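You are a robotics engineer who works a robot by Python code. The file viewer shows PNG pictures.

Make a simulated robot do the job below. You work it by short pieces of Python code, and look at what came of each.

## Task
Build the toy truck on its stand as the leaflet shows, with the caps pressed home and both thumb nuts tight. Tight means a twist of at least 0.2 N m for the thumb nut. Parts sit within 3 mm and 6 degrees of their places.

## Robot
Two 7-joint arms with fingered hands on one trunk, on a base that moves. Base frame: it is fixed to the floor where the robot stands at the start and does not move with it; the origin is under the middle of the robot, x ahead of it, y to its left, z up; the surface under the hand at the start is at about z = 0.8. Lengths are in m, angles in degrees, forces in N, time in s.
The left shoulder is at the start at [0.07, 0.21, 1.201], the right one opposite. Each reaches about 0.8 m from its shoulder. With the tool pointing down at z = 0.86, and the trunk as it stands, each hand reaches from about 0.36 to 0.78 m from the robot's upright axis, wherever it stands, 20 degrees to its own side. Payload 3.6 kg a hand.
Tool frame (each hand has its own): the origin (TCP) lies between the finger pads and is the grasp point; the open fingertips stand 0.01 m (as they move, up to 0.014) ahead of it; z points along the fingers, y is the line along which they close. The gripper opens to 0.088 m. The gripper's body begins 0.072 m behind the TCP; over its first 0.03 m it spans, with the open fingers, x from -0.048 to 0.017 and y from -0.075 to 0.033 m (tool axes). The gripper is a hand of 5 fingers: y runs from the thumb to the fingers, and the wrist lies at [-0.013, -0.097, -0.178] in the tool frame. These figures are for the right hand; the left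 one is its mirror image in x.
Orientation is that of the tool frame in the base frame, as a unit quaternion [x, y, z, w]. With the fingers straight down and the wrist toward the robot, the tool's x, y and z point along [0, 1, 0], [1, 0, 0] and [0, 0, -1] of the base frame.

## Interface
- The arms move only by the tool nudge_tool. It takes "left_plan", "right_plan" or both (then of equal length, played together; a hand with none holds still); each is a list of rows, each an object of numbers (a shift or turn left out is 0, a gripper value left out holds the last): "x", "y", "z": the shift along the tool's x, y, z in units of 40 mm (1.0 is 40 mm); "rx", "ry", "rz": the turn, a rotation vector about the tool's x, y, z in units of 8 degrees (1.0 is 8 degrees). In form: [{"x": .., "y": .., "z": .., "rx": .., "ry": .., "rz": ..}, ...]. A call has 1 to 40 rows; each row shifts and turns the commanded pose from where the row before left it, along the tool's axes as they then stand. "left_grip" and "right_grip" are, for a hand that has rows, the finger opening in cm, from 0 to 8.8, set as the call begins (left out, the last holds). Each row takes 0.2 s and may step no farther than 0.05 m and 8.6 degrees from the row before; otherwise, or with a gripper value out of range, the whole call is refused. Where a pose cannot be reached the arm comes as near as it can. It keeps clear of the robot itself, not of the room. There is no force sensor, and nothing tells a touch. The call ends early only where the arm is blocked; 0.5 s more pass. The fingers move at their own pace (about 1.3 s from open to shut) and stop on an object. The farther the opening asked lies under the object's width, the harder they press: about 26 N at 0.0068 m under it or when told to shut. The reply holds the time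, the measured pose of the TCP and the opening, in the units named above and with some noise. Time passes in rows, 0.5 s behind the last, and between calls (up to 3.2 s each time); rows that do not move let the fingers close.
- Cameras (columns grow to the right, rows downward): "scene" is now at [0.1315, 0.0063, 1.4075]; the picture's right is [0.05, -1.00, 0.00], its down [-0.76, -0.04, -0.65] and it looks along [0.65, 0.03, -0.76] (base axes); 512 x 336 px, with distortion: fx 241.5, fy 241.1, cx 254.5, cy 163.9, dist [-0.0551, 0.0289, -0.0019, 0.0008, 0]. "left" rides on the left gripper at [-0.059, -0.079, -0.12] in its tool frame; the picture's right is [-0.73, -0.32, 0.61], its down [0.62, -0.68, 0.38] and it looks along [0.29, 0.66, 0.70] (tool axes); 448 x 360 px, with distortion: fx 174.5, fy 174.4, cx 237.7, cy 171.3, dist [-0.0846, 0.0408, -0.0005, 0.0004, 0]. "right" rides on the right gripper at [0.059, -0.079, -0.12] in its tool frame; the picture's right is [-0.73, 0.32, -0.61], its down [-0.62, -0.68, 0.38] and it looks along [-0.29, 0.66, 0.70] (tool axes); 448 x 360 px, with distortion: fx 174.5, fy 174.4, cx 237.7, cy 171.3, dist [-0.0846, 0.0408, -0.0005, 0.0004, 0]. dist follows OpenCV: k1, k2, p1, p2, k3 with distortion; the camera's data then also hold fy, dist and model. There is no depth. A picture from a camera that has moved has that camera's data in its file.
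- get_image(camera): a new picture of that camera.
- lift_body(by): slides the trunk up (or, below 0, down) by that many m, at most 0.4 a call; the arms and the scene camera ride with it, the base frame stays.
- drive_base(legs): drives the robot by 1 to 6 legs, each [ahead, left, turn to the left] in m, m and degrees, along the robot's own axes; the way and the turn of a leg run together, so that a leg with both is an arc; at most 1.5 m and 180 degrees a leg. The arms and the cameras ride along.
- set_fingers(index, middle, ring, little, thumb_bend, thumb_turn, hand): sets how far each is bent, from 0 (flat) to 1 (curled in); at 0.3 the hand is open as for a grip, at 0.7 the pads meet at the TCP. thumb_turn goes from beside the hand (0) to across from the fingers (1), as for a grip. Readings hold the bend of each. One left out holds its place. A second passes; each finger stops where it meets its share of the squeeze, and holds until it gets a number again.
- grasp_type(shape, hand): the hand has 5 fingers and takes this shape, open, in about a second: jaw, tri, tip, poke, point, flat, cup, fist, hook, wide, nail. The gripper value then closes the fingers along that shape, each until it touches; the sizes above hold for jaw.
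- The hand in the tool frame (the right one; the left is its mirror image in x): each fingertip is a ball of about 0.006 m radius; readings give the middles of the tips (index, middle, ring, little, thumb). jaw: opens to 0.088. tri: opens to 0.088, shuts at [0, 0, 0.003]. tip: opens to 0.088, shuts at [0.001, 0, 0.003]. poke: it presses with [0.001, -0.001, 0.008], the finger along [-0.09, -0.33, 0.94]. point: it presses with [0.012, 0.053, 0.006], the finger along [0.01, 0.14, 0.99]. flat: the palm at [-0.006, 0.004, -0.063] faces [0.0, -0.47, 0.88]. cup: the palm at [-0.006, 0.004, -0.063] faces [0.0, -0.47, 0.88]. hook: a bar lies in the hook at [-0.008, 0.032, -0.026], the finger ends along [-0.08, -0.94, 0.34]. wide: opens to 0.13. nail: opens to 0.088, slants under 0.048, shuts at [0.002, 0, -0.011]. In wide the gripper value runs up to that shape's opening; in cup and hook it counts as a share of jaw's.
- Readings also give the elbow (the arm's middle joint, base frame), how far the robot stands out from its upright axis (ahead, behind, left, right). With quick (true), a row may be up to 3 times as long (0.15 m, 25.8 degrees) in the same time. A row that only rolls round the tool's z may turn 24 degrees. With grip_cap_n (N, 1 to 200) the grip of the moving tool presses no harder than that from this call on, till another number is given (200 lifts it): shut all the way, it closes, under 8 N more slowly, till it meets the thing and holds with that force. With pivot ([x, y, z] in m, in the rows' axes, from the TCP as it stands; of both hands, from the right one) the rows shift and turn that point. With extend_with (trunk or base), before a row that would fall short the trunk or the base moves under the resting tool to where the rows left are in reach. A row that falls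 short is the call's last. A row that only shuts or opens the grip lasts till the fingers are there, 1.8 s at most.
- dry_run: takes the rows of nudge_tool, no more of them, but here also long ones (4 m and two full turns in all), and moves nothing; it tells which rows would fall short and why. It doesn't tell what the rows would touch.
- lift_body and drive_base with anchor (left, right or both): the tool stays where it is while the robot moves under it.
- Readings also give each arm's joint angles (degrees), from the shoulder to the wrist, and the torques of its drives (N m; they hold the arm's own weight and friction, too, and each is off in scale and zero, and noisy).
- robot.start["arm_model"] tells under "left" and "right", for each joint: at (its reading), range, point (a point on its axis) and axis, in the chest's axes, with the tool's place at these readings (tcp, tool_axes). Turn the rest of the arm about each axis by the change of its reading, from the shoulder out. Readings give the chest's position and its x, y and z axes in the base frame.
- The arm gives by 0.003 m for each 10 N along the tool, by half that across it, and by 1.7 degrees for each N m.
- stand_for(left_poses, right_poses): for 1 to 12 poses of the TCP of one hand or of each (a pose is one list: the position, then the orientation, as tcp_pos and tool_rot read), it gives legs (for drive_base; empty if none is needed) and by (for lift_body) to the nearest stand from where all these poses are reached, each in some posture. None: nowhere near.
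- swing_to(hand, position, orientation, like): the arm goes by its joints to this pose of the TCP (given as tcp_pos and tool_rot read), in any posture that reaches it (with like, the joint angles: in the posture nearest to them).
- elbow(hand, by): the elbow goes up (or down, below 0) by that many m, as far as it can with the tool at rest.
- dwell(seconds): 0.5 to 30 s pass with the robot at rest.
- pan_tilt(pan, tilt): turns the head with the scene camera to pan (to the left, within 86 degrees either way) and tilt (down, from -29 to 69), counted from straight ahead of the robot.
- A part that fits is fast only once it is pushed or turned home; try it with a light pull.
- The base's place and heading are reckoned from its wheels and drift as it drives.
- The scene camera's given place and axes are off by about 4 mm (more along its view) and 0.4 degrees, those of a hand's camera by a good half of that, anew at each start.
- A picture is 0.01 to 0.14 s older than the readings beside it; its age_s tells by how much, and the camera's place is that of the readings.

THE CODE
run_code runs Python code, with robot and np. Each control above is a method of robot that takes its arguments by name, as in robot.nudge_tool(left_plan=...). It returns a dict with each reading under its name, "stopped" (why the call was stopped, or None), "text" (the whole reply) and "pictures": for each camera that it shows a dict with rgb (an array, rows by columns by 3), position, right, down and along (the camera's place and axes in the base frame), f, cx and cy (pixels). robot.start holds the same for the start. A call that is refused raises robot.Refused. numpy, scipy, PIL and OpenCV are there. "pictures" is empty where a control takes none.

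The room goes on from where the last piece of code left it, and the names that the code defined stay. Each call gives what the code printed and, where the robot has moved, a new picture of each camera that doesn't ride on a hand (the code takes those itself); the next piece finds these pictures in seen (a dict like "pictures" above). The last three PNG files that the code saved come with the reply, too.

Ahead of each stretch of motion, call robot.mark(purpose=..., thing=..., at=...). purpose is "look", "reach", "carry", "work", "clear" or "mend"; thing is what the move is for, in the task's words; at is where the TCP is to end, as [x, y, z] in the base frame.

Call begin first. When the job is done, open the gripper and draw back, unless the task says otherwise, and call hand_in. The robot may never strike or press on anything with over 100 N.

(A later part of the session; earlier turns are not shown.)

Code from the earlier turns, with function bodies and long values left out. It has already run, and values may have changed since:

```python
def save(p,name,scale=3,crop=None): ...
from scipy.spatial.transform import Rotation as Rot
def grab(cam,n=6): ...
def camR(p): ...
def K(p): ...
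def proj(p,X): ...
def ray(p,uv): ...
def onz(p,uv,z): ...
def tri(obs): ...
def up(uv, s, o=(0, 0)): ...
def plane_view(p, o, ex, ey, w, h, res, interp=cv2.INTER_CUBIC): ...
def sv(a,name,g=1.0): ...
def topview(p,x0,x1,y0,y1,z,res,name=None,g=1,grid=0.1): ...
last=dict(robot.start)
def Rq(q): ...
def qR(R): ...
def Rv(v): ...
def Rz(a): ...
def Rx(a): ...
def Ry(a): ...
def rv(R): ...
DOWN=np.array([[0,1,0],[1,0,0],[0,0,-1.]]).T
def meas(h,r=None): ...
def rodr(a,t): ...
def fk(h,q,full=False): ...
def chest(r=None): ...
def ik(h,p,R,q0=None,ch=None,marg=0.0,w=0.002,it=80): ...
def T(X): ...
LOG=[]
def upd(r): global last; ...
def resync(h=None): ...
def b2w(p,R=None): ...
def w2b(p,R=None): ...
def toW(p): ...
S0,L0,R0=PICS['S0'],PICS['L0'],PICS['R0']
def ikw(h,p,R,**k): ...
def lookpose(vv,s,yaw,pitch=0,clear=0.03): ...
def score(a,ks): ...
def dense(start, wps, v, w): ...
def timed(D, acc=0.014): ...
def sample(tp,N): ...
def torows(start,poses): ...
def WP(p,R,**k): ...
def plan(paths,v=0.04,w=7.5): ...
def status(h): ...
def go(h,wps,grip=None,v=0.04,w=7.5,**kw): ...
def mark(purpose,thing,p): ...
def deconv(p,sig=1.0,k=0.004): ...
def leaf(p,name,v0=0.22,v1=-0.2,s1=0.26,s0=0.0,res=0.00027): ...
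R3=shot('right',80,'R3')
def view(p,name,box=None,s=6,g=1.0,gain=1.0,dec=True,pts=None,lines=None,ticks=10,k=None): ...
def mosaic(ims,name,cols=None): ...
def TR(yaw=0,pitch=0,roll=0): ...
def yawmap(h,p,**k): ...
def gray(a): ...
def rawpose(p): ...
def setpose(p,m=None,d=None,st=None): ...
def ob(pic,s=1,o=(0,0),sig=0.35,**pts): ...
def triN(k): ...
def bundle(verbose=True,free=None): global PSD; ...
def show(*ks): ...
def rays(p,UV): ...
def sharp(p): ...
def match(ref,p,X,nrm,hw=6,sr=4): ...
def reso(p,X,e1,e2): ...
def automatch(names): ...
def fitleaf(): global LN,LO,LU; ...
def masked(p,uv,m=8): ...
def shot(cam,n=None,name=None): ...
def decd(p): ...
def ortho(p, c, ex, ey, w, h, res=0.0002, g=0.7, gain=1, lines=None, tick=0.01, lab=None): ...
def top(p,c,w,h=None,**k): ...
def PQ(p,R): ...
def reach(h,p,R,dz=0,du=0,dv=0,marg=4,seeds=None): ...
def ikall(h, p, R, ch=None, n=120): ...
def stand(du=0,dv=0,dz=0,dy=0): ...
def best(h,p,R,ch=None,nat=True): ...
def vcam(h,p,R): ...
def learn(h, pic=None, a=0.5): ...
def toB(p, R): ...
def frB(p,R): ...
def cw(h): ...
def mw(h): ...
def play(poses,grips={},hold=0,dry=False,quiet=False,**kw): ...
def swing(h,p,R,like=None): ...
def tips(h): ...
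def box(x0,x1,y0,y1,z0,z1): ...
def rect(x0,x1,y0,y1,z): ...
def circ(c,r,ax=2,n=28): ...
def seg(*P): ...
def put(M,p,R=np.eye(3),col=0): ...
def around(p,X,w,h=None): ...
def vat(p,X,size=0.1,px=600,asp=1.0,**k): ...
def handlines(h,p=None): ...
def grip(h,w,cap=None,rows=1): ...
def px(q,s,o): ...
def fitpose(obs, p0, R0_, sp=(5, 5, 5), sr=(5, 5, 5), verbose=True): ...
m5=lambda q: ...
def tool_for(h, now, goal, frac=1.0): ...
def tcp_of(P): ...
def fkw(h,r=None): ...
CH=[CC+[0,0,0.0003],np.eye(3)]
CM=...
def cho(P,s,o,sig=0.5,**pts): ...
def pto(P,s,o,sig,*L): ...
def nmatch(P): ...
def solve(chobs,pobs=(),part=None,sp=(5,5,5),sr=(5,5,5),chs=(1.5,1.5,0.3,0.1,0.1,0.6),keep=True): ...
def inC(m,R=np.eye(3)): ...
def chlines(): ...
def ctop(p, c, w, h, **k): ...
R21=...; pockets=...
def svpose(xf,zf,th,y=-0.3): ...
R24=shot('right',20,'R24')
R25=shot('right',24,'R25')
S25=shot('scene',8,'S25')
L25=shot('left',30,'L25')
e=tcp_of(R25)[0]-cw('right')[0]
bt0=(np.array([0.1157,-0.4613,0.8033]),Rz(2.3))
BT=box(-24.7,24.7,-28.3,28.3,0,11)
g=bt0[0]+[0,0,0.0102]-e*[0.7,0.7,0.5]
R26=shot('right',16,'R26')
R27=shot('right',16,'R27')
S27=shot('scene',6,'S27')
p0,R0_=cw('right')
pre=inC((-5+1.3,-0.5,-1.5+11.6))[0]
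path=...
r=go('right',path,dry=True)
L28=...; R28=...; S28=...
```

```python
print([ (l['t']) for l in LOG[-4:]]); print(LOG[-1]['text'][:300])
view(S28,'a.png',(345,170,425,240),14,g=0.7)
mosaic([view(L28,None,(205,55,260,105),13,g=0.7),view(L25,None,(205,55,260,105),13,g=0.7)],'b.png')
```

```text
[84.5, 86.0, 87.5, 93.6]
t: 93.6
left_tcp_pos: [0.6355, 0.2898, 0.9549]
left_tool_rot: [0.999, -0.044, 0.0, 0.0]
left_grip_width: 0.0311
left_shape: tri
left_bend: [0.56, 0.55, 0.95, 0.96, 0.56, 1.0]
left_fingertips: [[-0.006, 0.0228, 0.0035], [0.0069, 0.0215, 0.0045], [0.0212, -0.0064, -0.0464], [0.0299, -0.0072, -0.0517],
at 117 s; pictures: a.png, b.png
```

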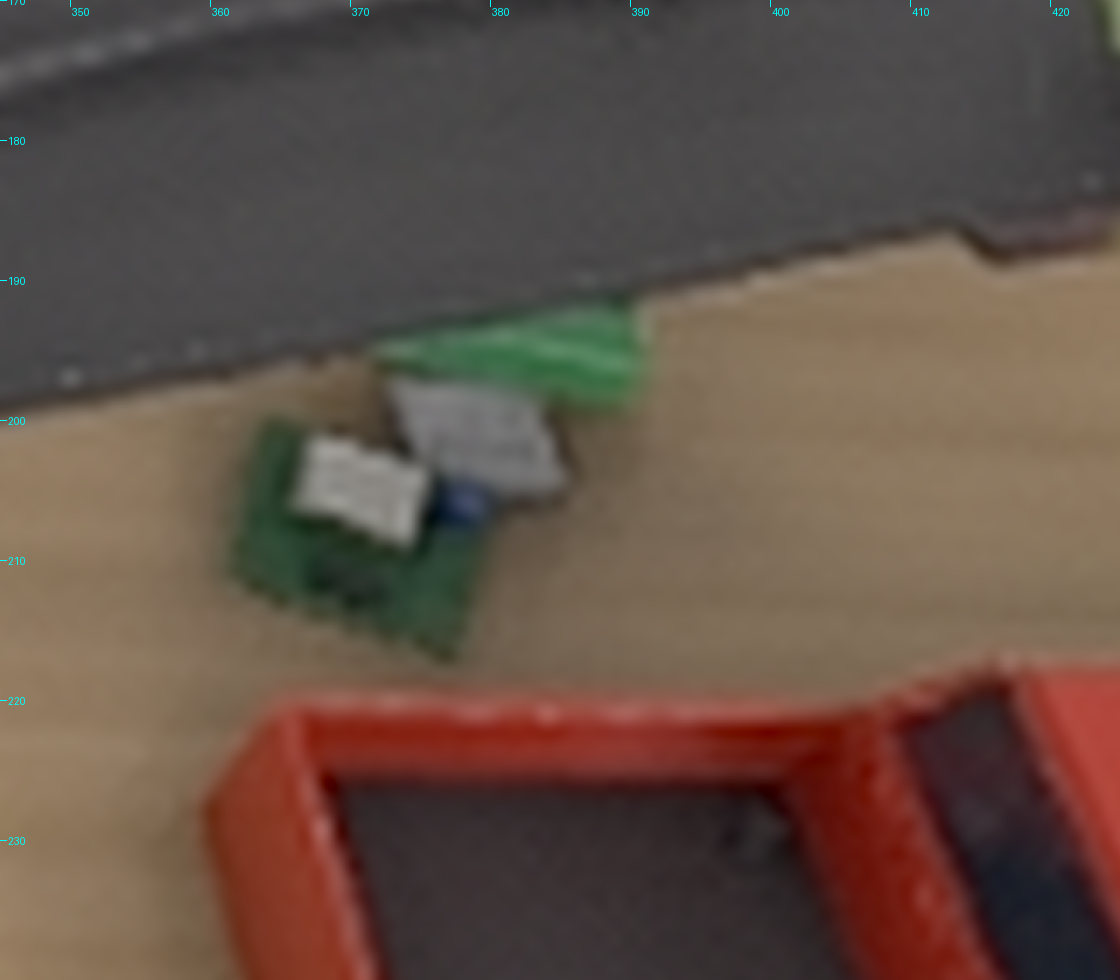

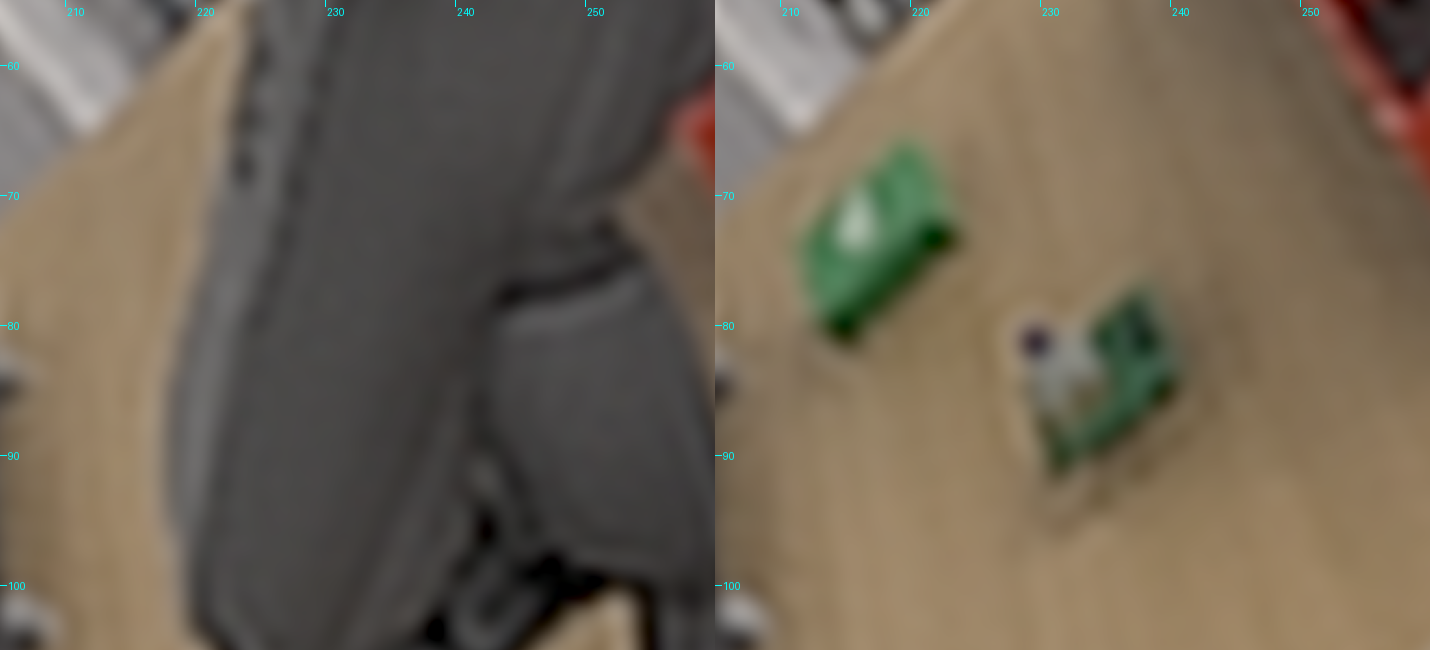

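```python
a=onz(S28,(391,196.5),0.814); b=onz(S28,(380,194),0.814); print(a,b,onz(S28,(379,201.5),0.81),onz(S28,(370,208),0.808))
p0,R0_=cw('right')
hv=np.array([0.11,-0.325,0.875])
mark('mend','battery',hv)
go('right',[WP(p0+[0,0,0.05],R0_,v=0.025,r=0.03),WP((0.08,-0.22,0.93),TR(-10),r=0.06),WP(hv,TR(-15),v=0.025)],grip=6.6); tips('right')
R29=shot('right',24,'R29'); S29=shot('scene',8,'S29'); L29=shot('left',30,'L29'); automatch(['R29','S29','L29']); bundle(False)
view(R29,'a.png',(60,110,290,330),5,g=0.7)
mosaic([vat(P,(0.075,-0.31,0.81),0.16,700,1,g=0.7) for P in (S29,L29)],'b.png')
```

```text
[ 0.0714 -0.3422  0.814 ] [ 0.079  -0.3112  0.814 ] [ 0.0547 -0.3029  0.81  ] [ 0.0324 -0.2711  0.808 ]
right tcp [ 0.1112 -0.3265  0.8747] err mm [ 1.2 -1.5 -0.3] deg [-0.2  0.2  0.3] w 0.0651 q [93.3, 59.6, -122.0, 90.0, 51.1, -39.8, 70.8]
tri 0.0651 bend [0.4, 0.4, 0.95, 0.97, 0.41, 0.99] tips [[7.4, 39.2, 2.6], [-8.3, 38.2, 3.7], [-20.8, -5.7, -47.4], [-30.7, -5.6, -52.1], [-0.5, -40.6, 1.4]]
at 121 s; pictures: scene, a.png, b.png
```

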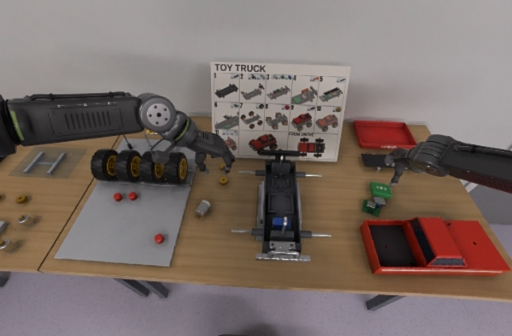

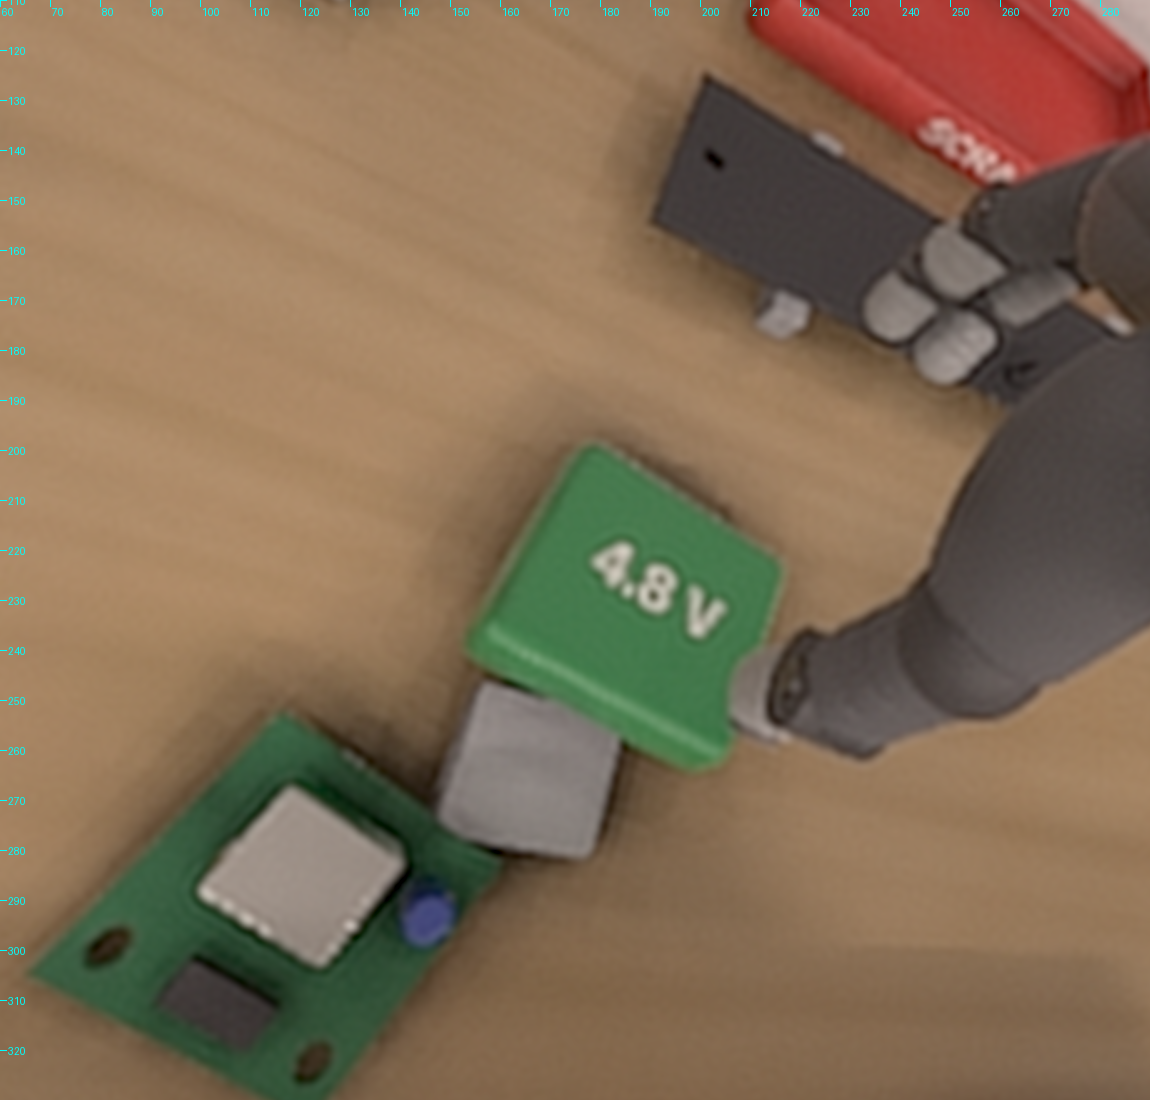

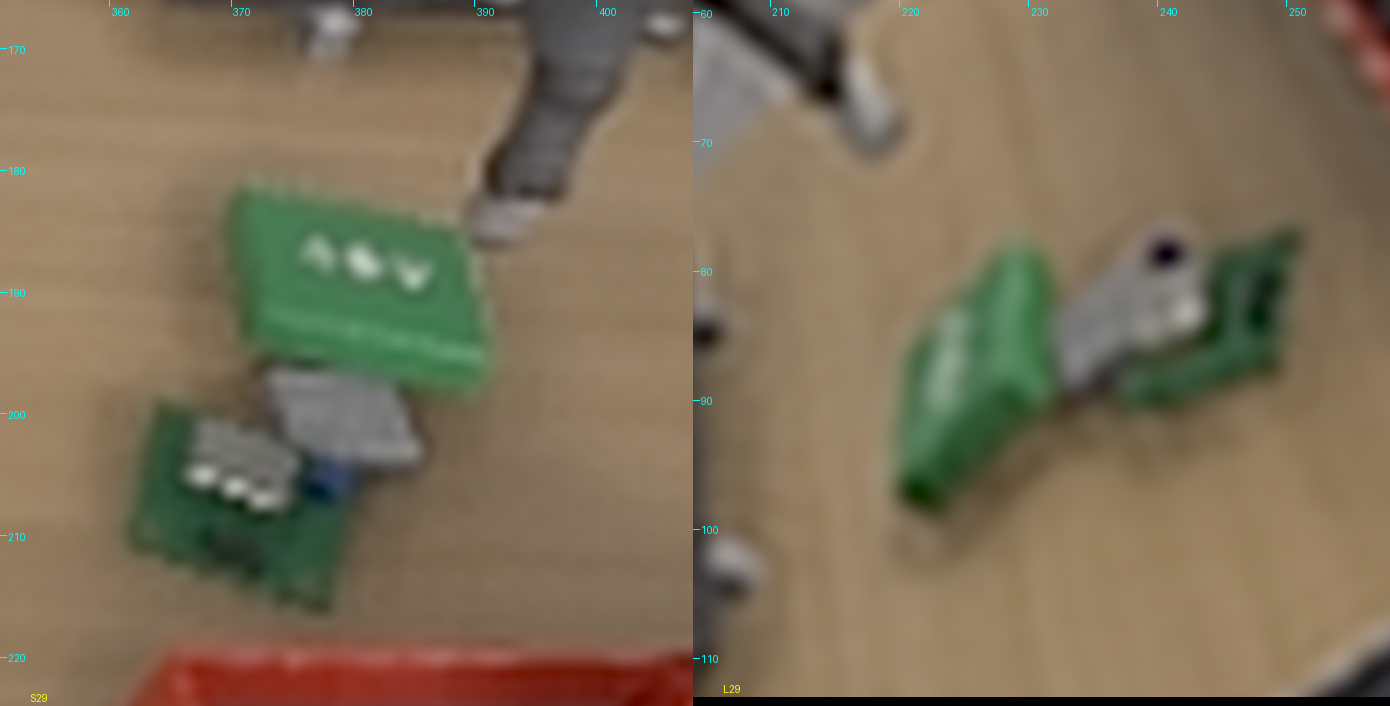

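```python
bl=lambda u,v:tuple(np.r_[(Rz(-2.3)@np.array([u-115.7,v+461.3,0]))[:2],11])
t8,tV,t4=bl(116.8,-463.2),bl(113.5,-473.8),bl(115.1,-447.1)
sS=lambda x,y:(360+(x-110)/12.17,170+(y-48)/12.17); sL=lambda x,y:(210+(x-770)/12.9,60+(y-13)/12.9)
obs=pto(R29,5,(60,110),0.4,(t8,(657,583)),(tV,(697,635)),(t4,(593,570)))+pto(R29,5,(60,110),0.8,((23.7,27.3,10.5),(591,438)),((23.7,-27.3,10.5),(787,567)),((-23.7,27.3,0.7),(464,652)),((-23.7,-27.3,0.7),(706,773)))+[(S29,t8,sS(364,262),.3),(S29,(23.7,27.3,10.5),sS(230,188),.5),(S29,(-23.7,-27.3,10.5),sS(495,350),.5),(S29,(-23.7,-27.3,0.7),sS(482,393),.5),(L29,t8,sL(950,360),.5),(L29,(-23.7,-27.3,10.5),sL(1028,238),.6),(L29,(23.7,27.3,0.7),sL(920,510),.6)]
bt2=fitpose(obs,np.array([0.095,-0.315,0.807]),Rz(-12),sp=(20,20,10),sr=(15,20,20)); print(Rot.from_matrix(bt2[1]).as_euler('ZYX',degrees=True))
print([np.round((bt2[0]+bt2[1]@np.array([a*24.7,b*28.3,0])/1000)*1000,1) for a in(1,-1) for b in (1,-1)])
print(tri([(R29,px((590,858),5,(60,110))),(S29,sS(425,462))]),tri([(R29,px((483,678),5,(60,110))),(S29,sS(268,372))]))
mosaic([vat(P,bt2[0],0.11,510,1,g=0.7,lines=put(BT,*bt2)) for P in (R29,S29,L29)],'b.png')
```

```text
pose mm [  93.  -315.   808.7] delta [-2.   0.   1.7 -2.   8.   0.5] sd [0.4 0.6 0.9 2.1 1.8 0.8]
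 res [[0.8, 2.2], [0.0, -0.6], [-0.2, -1.5], [-1.1, 0.9], [0.1, -1.6], [-0.9, 0.3], [-0.9, -1.0], [0.3, 0.4], [0.5, -0.1], [-0.3, 0.6], [-0.4, -0.7], [0.3, -0.1], [-0.5, -0.6], [0.5, 0.5]]
[-11.7161   7.4126  -3.65  ]
[array([ 122.5, -292.3,  803.7]), array([ 111.5, -347.7,  807.3]), array([  74.5, -282.3,  810.1]), array([  63.5, -337.7,  813.7])]
(array([ 0.0457, -0.3207,  0.8081]), [array([0.2, 0.1]), array([-0.1, -0. ])]) (array([ 0.0728, -0.291 ,  0.8045]), [array([0.3, 0.3]), array([-0.1, -0.1])])
at 121 s; pictures: b.png
```

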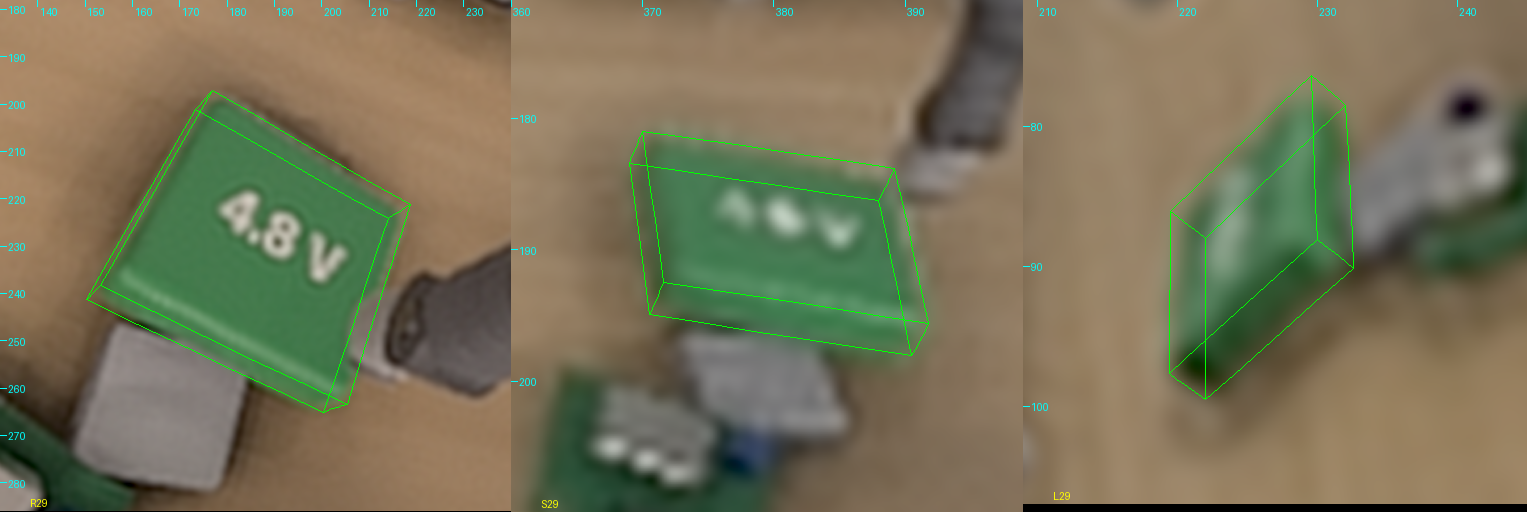

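```python
Rb=Rz(-11.7)@Ry(5.8)
bt2=fitpose(obs,np.array([0.093,-0.315,0.806]),Rb,sp=(5,5,0.5),sr=(.7,.7,5)); Rb=bt2[1]
e=tcp_of(R29)[0]-cw('right')[0]; print(e)
g=bt2[0]+Rb@np.array([0.001,0,0.0088])-e*0.7
mark('mend','battery',g)
go('right',[WP(g+Rb@[0,0,0.015],Rb@DOWN,v=0.014),WP(g,Rb@DOWN,v=0.004)]); tips('right')
print(last['right_joint torques'],R29['read']['right_joint torques'])
R30=shot('right',16,'R30'); S30=shot('scene',6,'S30'); L30=shot('left',24,'L30'); automatch(['R30','S30','L30']); bundle(False)
mosaic([vat(P,bt2[0],0.11,510,1,g=0.7,lines=put(BT,*bt2)+handlines('right')) for P in (R30,S30,L30)],'b.png')
```

```text
pose mm [  93.8 -315.4  806.7] delta [ 0.8 -0.4  0.7 -0.7  0.5  1.5] sd [0.2 0.3 0.4 0.7 0.6 0.6]
 res [[0.9, 2.2], [-0.1, -0.7], [0.1, -1.3], [-1.0, 0.8], [-0.6, -2.0], [-0.2, 0.4], [-1.4, -1.8], [0.3, 0.6], [0.5, -0.2], [-0.4, 1.1], [-0.7, -0.3], [0.6, 0.3], [-0.0, 0.2], [0.4, 0.6]]
[ 0.0012 -0.0014  0.0002]
right tcp [ 0.0964 -0.3156  0.8173] err mm [ 1.6 -0.9  2.1] deg [-0.1 -0.2  0. ] w 0.0651 q [86.6, 55.2, -122.8, 83.8, 56.6, -34.6, 64.2]
tri 0.0651 bend [0.4, 0.4, 0.95, 0.97, 0.41, 0.99] tips [[7.4, 39.2, 2.6], [-8.3, 38.2, 3.7], [-20.8, -5.7, -47.4], [-30.7, -5.6, -52.1], [-0.5, -40.6, 1.4]]
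[12.76, 0.48, 5.15, -1.11, -0.09, 0.12, 0.08] [12.19, -0.63, 6.18, -0.11, -0.14, -0.04, 0.12]
at 123 s; pictures: scene, b.png
```

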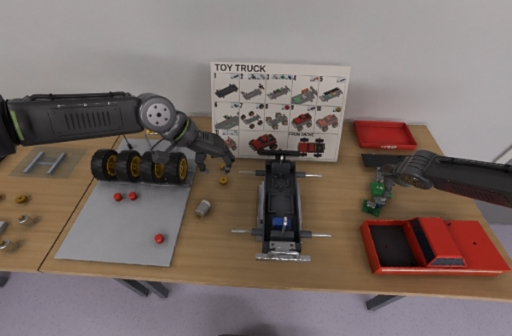

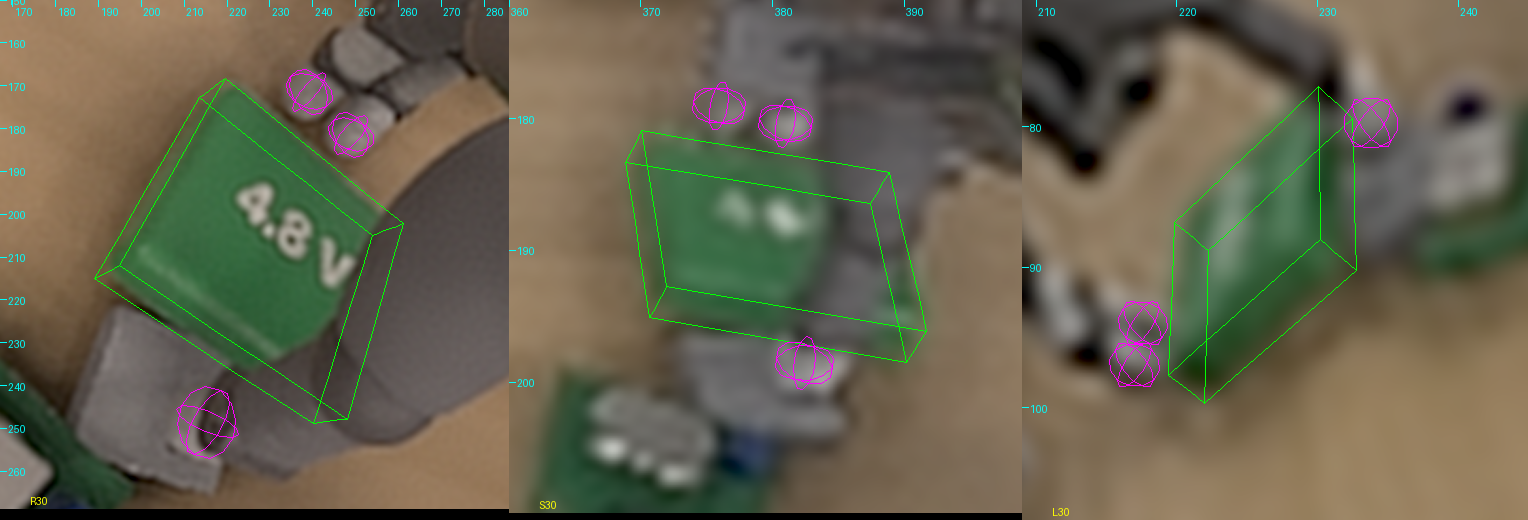

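```python
print(tcp_of(R30)[0]-cw('right')[0])
p0,R0_=cw('right')
go('right',[WP(p0+[0,0,-0.0014],R0_,v=0.001)],grip=0,hold=5,grip_cap_n=14); tips('right'); print(last['right_joint torques'])
R31=shot('right',12,'R31')
p0,R0_=cw('right')
mark('carry','battery',inC((-4,0,8))[0])
go('right',[WP(p0+[0,0,0.014],Rz(-9)@Ry(2)@DOWN,v=0.005)]); tips('right')
R32=shot('right',16,'R32'); S32=shot('scene',6,'S32'); L32=shot('left',24,'L32'); automatch(['R32','S32','L32']); bundle(False)
h=tcp_of(R32); bt1=(h[0]+h[1]@[0,-0.0013,0.0092],h[1]@DOWN.T)
mosaic([view(R31,None,(180,160,270,260),5,g=0.7)]+[vat(P,bt1[0],0.1,500,1,g=0.7,lines=put(BT,*bt1)+handlines('right')) for P in (R32,S32,L32)],'b.png',2)
```

```text
[0.0014 0.0001 0.0021]
right tcp [ 0.0964 -0.3153  0.8153] err mm [ 1.5 -0.6  1.5] deg [-0.1 -0.2 -0.1] w 0.043 q [86.4, 55.1, -122.8, 83.7, 56.4, -34.5, 64.4]
tri 0.043 bend [0.5, 0.5, 1.0, 1.0, 0.51, 1.0] tips [[7.6, 28.4, 3.4], [-7.4, 28.1, 3.3], [-21.1, -5.7, -53.3], [-29.9, -6.3, -58.2], [0.6, -29.6, 3.5]]
[13.16, 0.9, 4.96, -0.45, 0.0, 0.05, 0.05]
right tcp [ 0.0968 -0.3136  0.8299] err mm [1.9 1.1 2.1] deg [0.2 0.  0. ] w 0.0431 q [86.7, 58.4, -121.2, 87.9, 49.4, -33.9, 68.1]
tri 0.0431 bend [0.5, 0.5, 1.0, 1.0, 0.51, 1.0] tips [[7.6, 28.4, 3.4], [-7.4, 28.1, 3.3], [-20.7, -3.8, -54.8], [-30.7, -4.3, -60.1], [0.6, -29.6, 3.5]]
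at 127 s; pictures: scene, b.png
```

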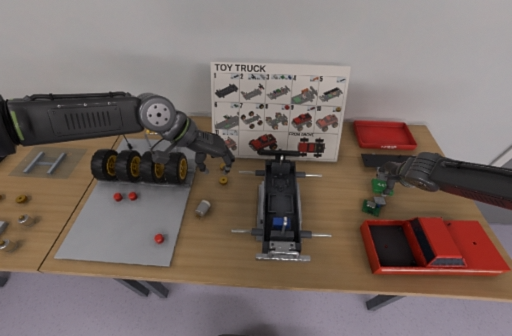

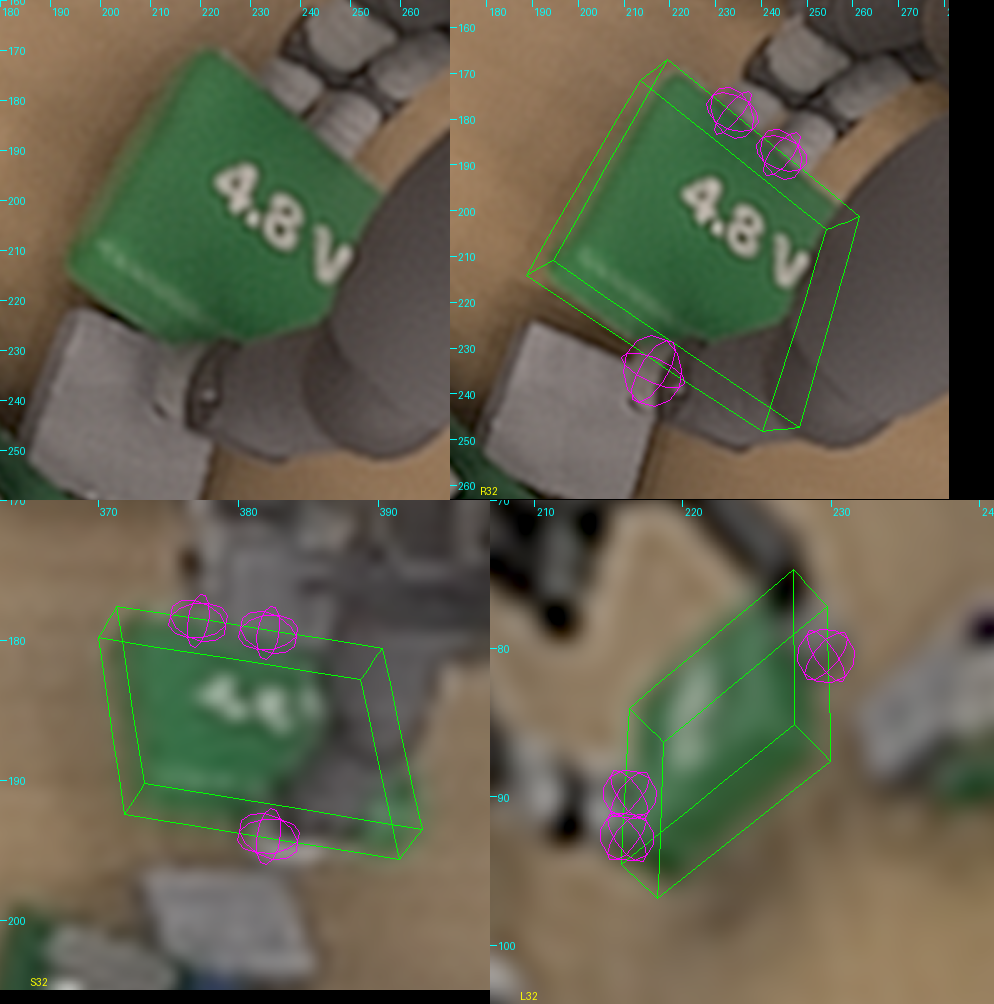

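```python
p0,R0_=cw('right')
pre=inC((-5+1.3,-0.3,-1.5+9.5))[0]
path=[WP(p0+[0,0.02,0.06],TR(-6),v=0.02,r=0.04),WP((0.035,-0.13,0.92),TR(-1),r=0.06),WP(pre+[0,0,0.04],TR(0),r=0.03),WP(pre,TR(0),v=0.012)]
go('right',path,v=0.03); tips('right')
R33=shot('right',30,'R33'); L33=shot('left',30,'L33'); S33=shot('scene',6,'S33'); automatch(['R33','L33','S33']); bundle(False)
h=tcp_of(R33); bt1=(h[0]+h[1]@[0,-0.0013,0.0095],h[1]@DOWN.T)
mosaic([view(R33,None,(165,140,285,270),7,g=0.55),view(L33,None,(238,88,300,150),11,g=0.55,gain=1.2)],'a.png')
mosaic([ctop(P,(-5,0,-6.5),0.075,0.08,res=0.000146,g=0.5,gain=1.3,tick=0.005) for P in (R28,L28,R33)],'b.png',3)
```

```text
right tcp [ 0.0054 -0.0039  0.8781] err mm [0.3 0.3 0.8] deg [-0.2 -0.   0. ] w 0.0425 q [86.1, 28.0, -116.4, 114.9, 34.2, -71.8, 105.4]
tri 0.0425 bend [0.5, 0.5, 1.0, 1.0, 0.51, 1.0] tips [[7.3, 27.4, 4.2], [-7.2, 27.9, 4.5], [-20.7, -3.8, -54.8], [-30.7, -4.3, -60.1], [-1.4, -30.1, 2.9]]
at 132 s; pictures: scene, a.png, b.png
```

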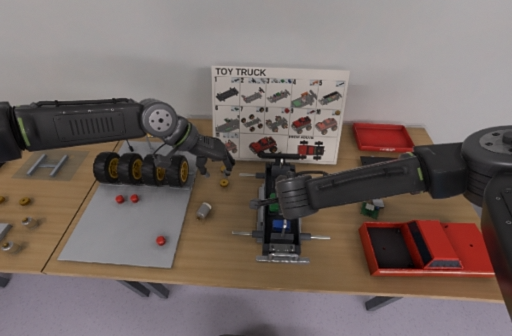

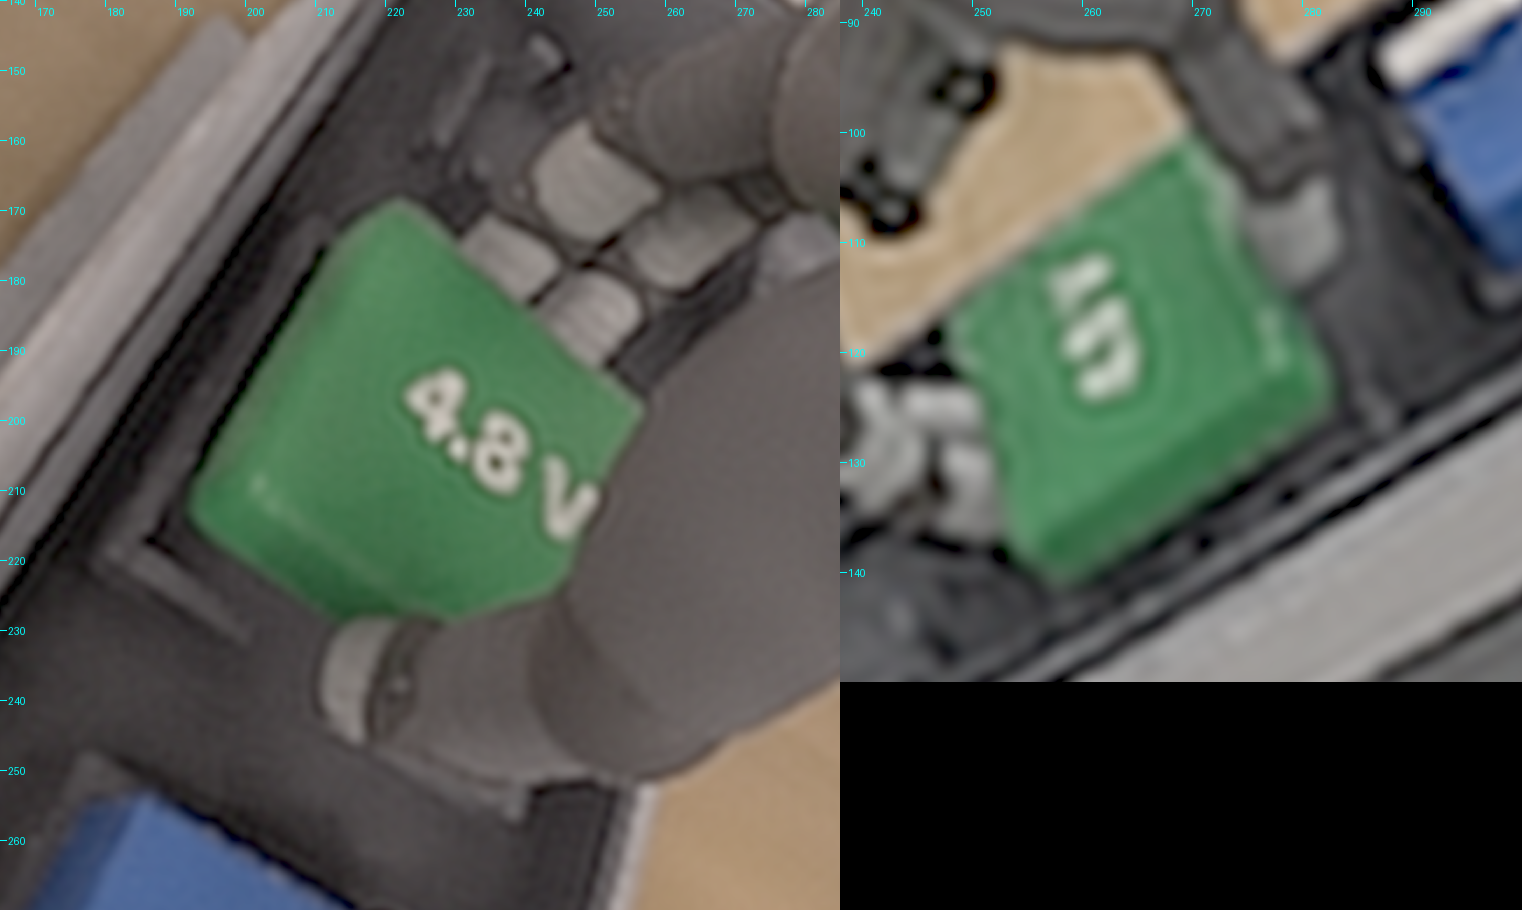

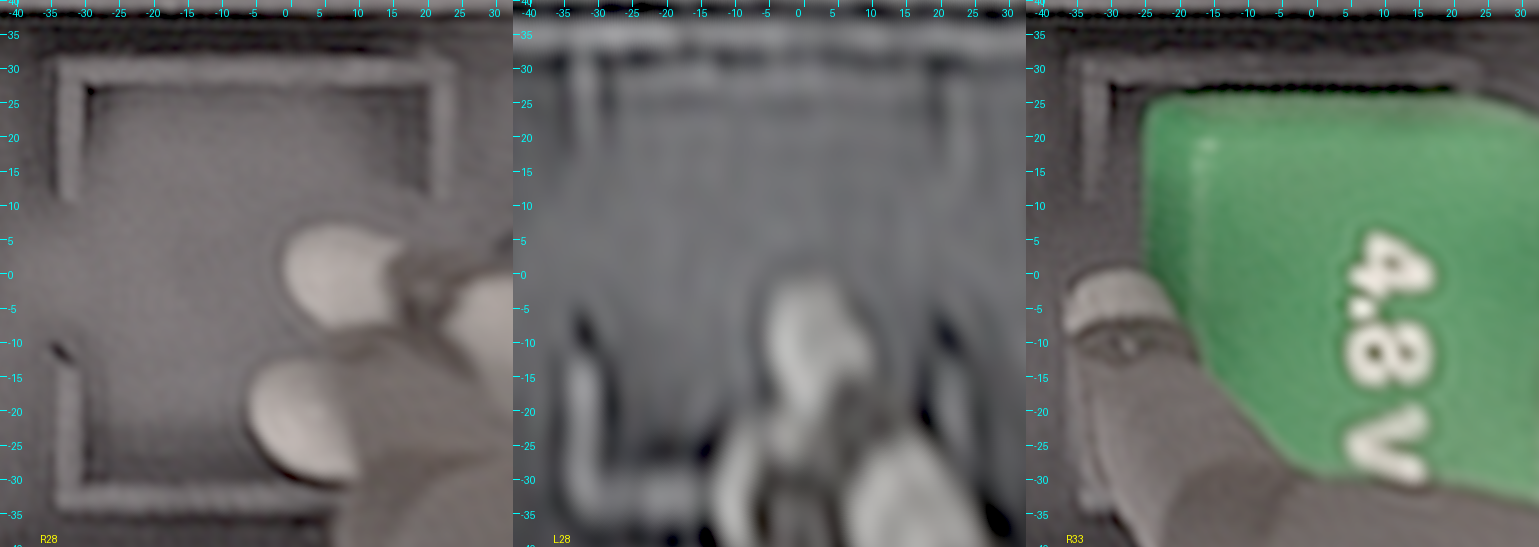

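```python
CM.update(pFL=(-33.8,31.1,-6.5),pFR=(-33.8,-34.3,-6.5),pRL=(23.6,31.1,-6.5))
chobs=cho(R33,7,(165,140),pFL=(97,562),pFR=(520,822),pRL=(312,212))
obs=pto(R33,7,(165,140),0.4,(t8,(500,452)),(tV,(560,535)),(t4,(405,400)))+pto(L33,11,(238,88),0.5,(t8,(252,325)))+pto(R33,7,(165,140),0.8,((-23.7,27.4,0.9),(188,515)),((23.7,27.4,10.1),(402,197)))+pto(L33,11,(238,88),0.6,((23.7,27.4,0.9),(218,587)),((-23.7,27.4,0.9),(492,412)),((-23.7,-27.4,10.1),(350,132)))
bt3=solve(chobs,obs,bt1,sp=(2,2,2),sr=(3,3,3),chs=(.3,.3,.1,.05,.05,.1)); print(rv(bt3[1]))
mosaic([vat(P,bt3[0],0.1,700,1,g=0.6,lines=put(BT,*bt3)) for P in (R33,L33)],'b.png')
```

```text
chassis [  8.4  -3.8 869.3] [0.03 0.01 0.01] sd [0.28 0.24 0.1  0.05 0.05 0.1 ]
part in chassis [-3.6 -1.4  1.5] turn from prior [-2.9 -1.2 -1.1] sd [0.7 0.6 0.9 1.5 1.8 0.9]
 res [[0.9, -1.0], [-0.2, -0.0], [-0.1, 0.3], [0.8, 1.4], [-0.4, -0.6], [-0.2, -0.6], [0.4, 0.3], [0.3, -0.1], [-1.2, 1.0], [-0.6, -1.1], [-0.2, -0.5], [0.2, 0.4]]
[-2.9668 -1.349  -0.994 ]
at 132 s; pictures: b.png
```

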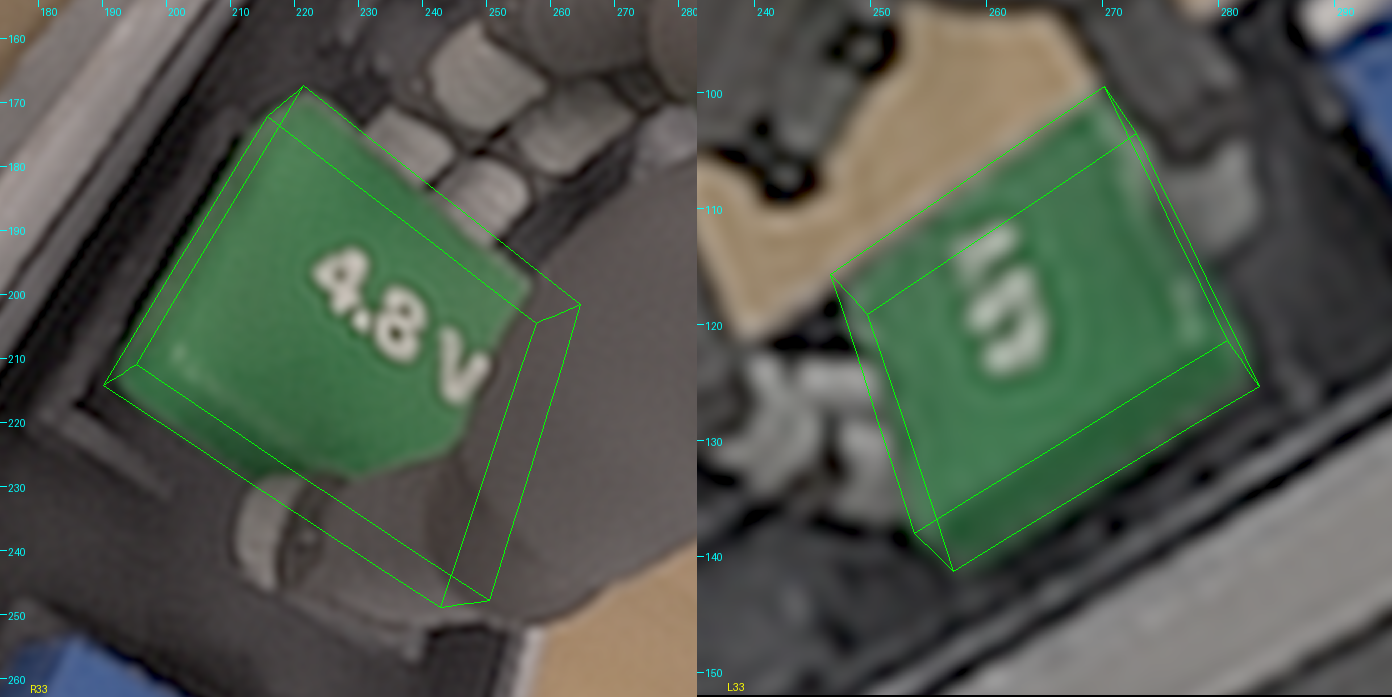

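```python
pa,Ra=tool_for('right',bt3,inC((-5.1,-1.5,-2.0),Ry(-5)),0.85)
pb=pa+[0,0,-0.0068]
go('right',[WP(pa,Ra,v=0.003,r=0.001),WP(pb,Ra,v=0.002)]); tips('right'); print(last['right_joint torques'],R33['read']['right_joint torques'])
R34=shot('right',16,'R34'); L34=shot('left',24,'L34'); automatch(['R34','L34']); bundle(False)
ex=inC((-5.1,-1.5,-8.8),Ry(-5))
mosaic([vat(P,ex[0],0.1,700,1,g=0.55,lines=put(BT,*ex)) for P in (R34,L34)],'b.png')
```

```text
right tcp [ 0.0043 -0.0041  0.8723] err mm [1.  0.6 5.2] deg [-0.2  0.1 -0. ] w 0.0426 q [84.0, 29.8, -117.0, 116.2, 27.6, -70.4, 108.0]
tri 0.0426 bend [0.5, 0.5, 1.0, 1.0, 0.52, 1.0] tips [[7.3, 27.4, 4.2], [-7.2, 27.9, 4.5], [-20.7, -3.8, -54.8], [-30.7, -4.3, -60.1], [0.4, -29.6, 2.0]]
[10.27, -0.22, 3.56, 0.75, 0.26, 0.01, -0.05] [14.37, 0.44, 5.61, 1.19, -0.39, -0.32, 0.01]
at 133 s; pictures: scene, b.png
```

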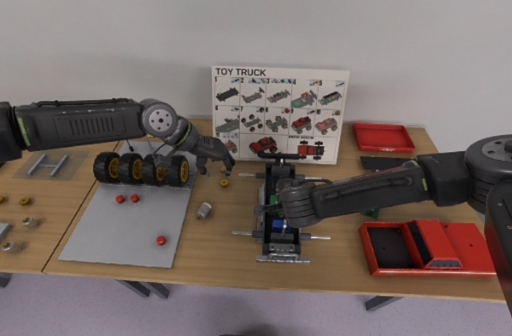

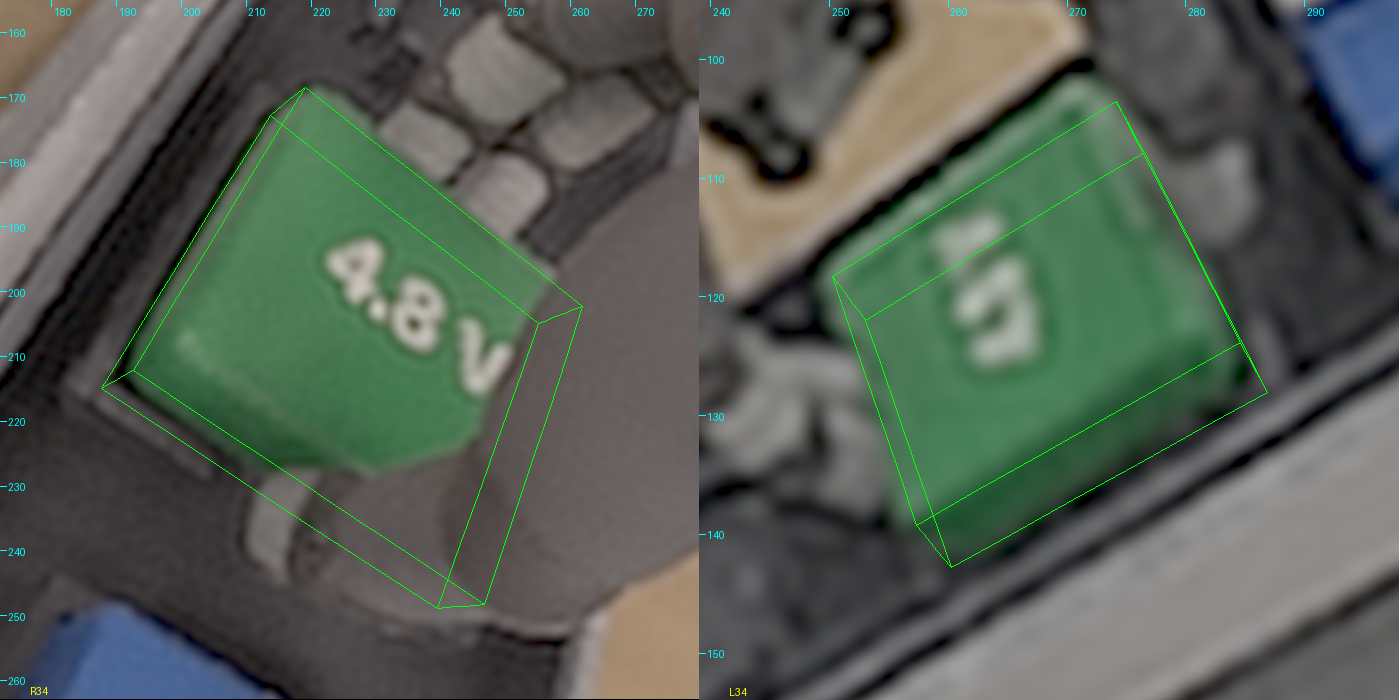

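```python
S34=shot('scene',8,'S34'); automatch(['S34']); bundle(False)
rim=put(rect(-30.6,20.4,-31.1,27.9,-6.5)+rect(-33.8,23.6,-34.3,31.1,-6.5),CH[0]*0,col=1)
mosaic([ctop(P,(-5,0,-6.5),0.085,0.09,res=0.000166,g=0.5,gain=1.3,tick=0.005,lines=rim) for P in (R34,L34,S34)]+[ctop(P,(-5,0,7),0.085,0.09,res=0.000166,g=0.6,gain=1.1,tick=0.005,lines=[(L+[0,0,0.0135],c) for L,c in rim]) for P in (R34,L34,S34)],'b.png',3)
```

```text
at 133 s; pictures: b.png
```

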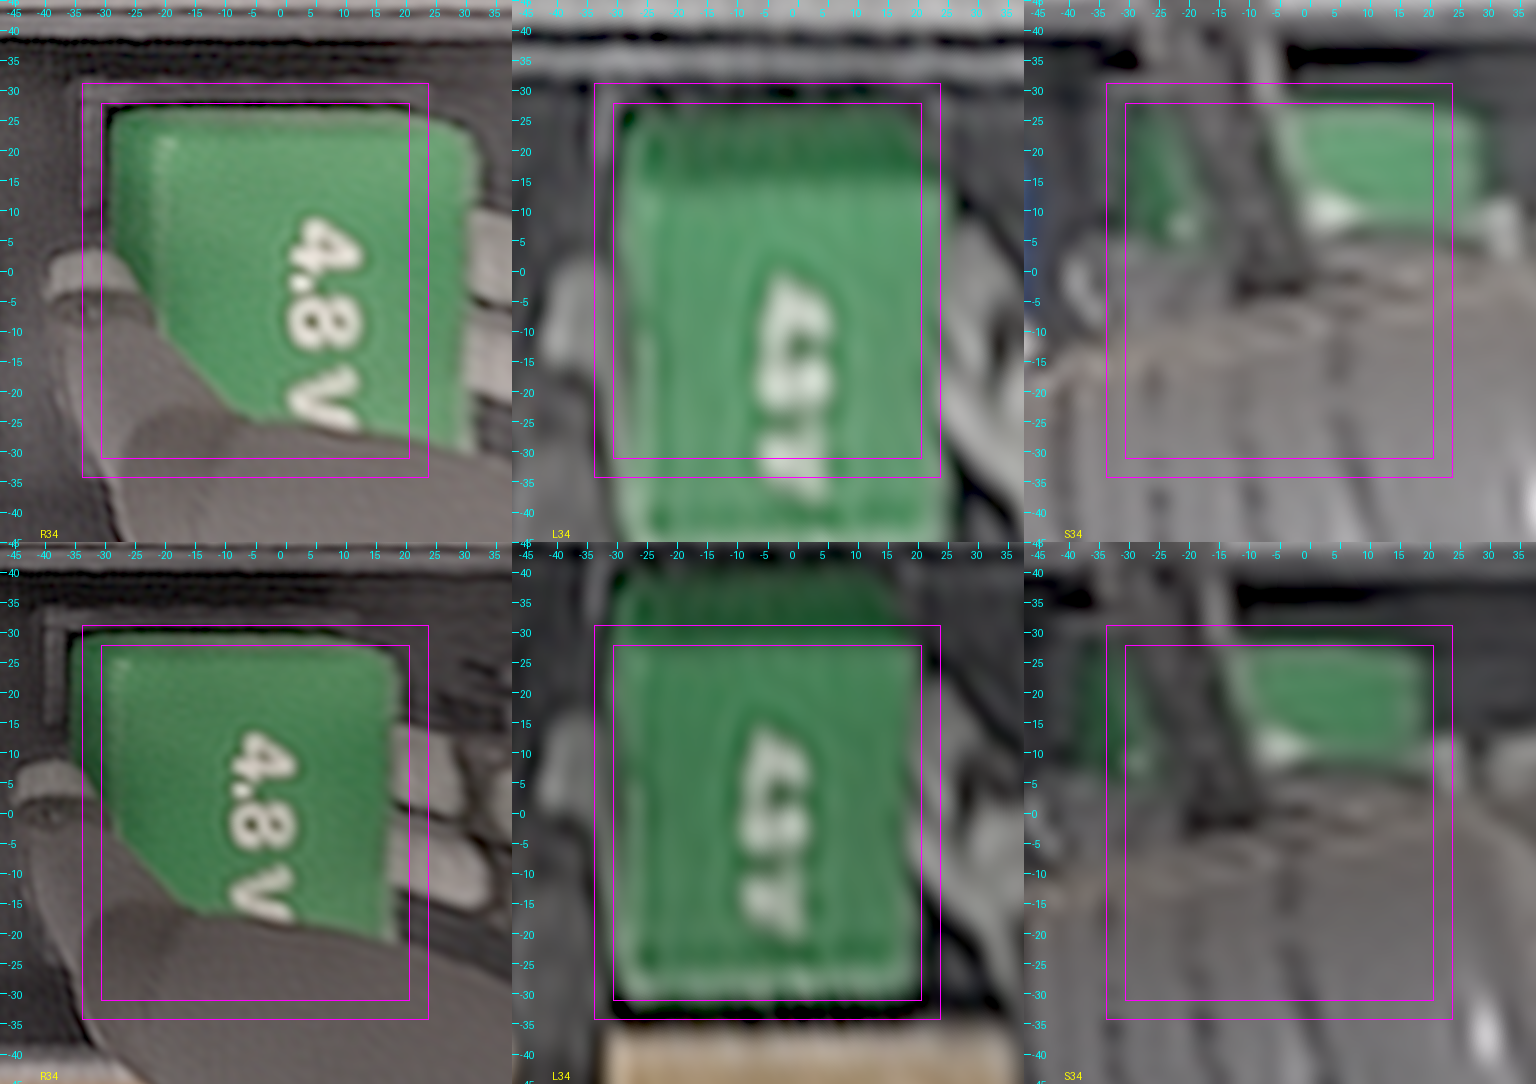

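```python
p0,R0_=cw('right')
R1_=Rz(1.6)@R0_
W_=[WP(p0+[0,0,0.0048],R0_,v=0.003,r=0),WP(p0+[0.0009,0.0002,0.0044],R1_,v=0.001,w=1,r=0),WP(p0+[0.0009,0.0002,0.0008],R1_,v=0.0015)]
go('right',W_); tips('right'); print(last['right_joint torques'])
R35=shot('right',16,'R35'); L35=shot('left',24,'L35'); automatch(['R35','L35']); bundle(False)
mosaic([ctop(P,(-5,0,-6.5),0.085,0.09,res=0.000166,g=0.5,gain=1.3,tick=0.005,lines=rim) for P in (R35,L35)],'b.png',3)
```

```text
right tcp [ 0.005  -0.0058  0.8703] err mm [ 0.8 -1.4  2.4] deg [ 0.3  0.1 -0. ] w 0.0424 q [83.8, 30.6, -117.2, 116.2, 26.6, -68.5, 106.9]
tri 0.0424 bend [0.5, 0.5, 1.0, 1.0, 0.52, 1.0] tips [[6.5, 28.5, 3.1], [-7.2, 27.9, 4.5], [-20.7, -3.8, -54.8], [-30.7, -4.3, -60.1], [0.0, -29.8, 2.5]]
[12.65, 0.88, 4.95, 1.06, -0.28, -0.17, 0.01]
at 134 s; pictures: scene, b.png
```

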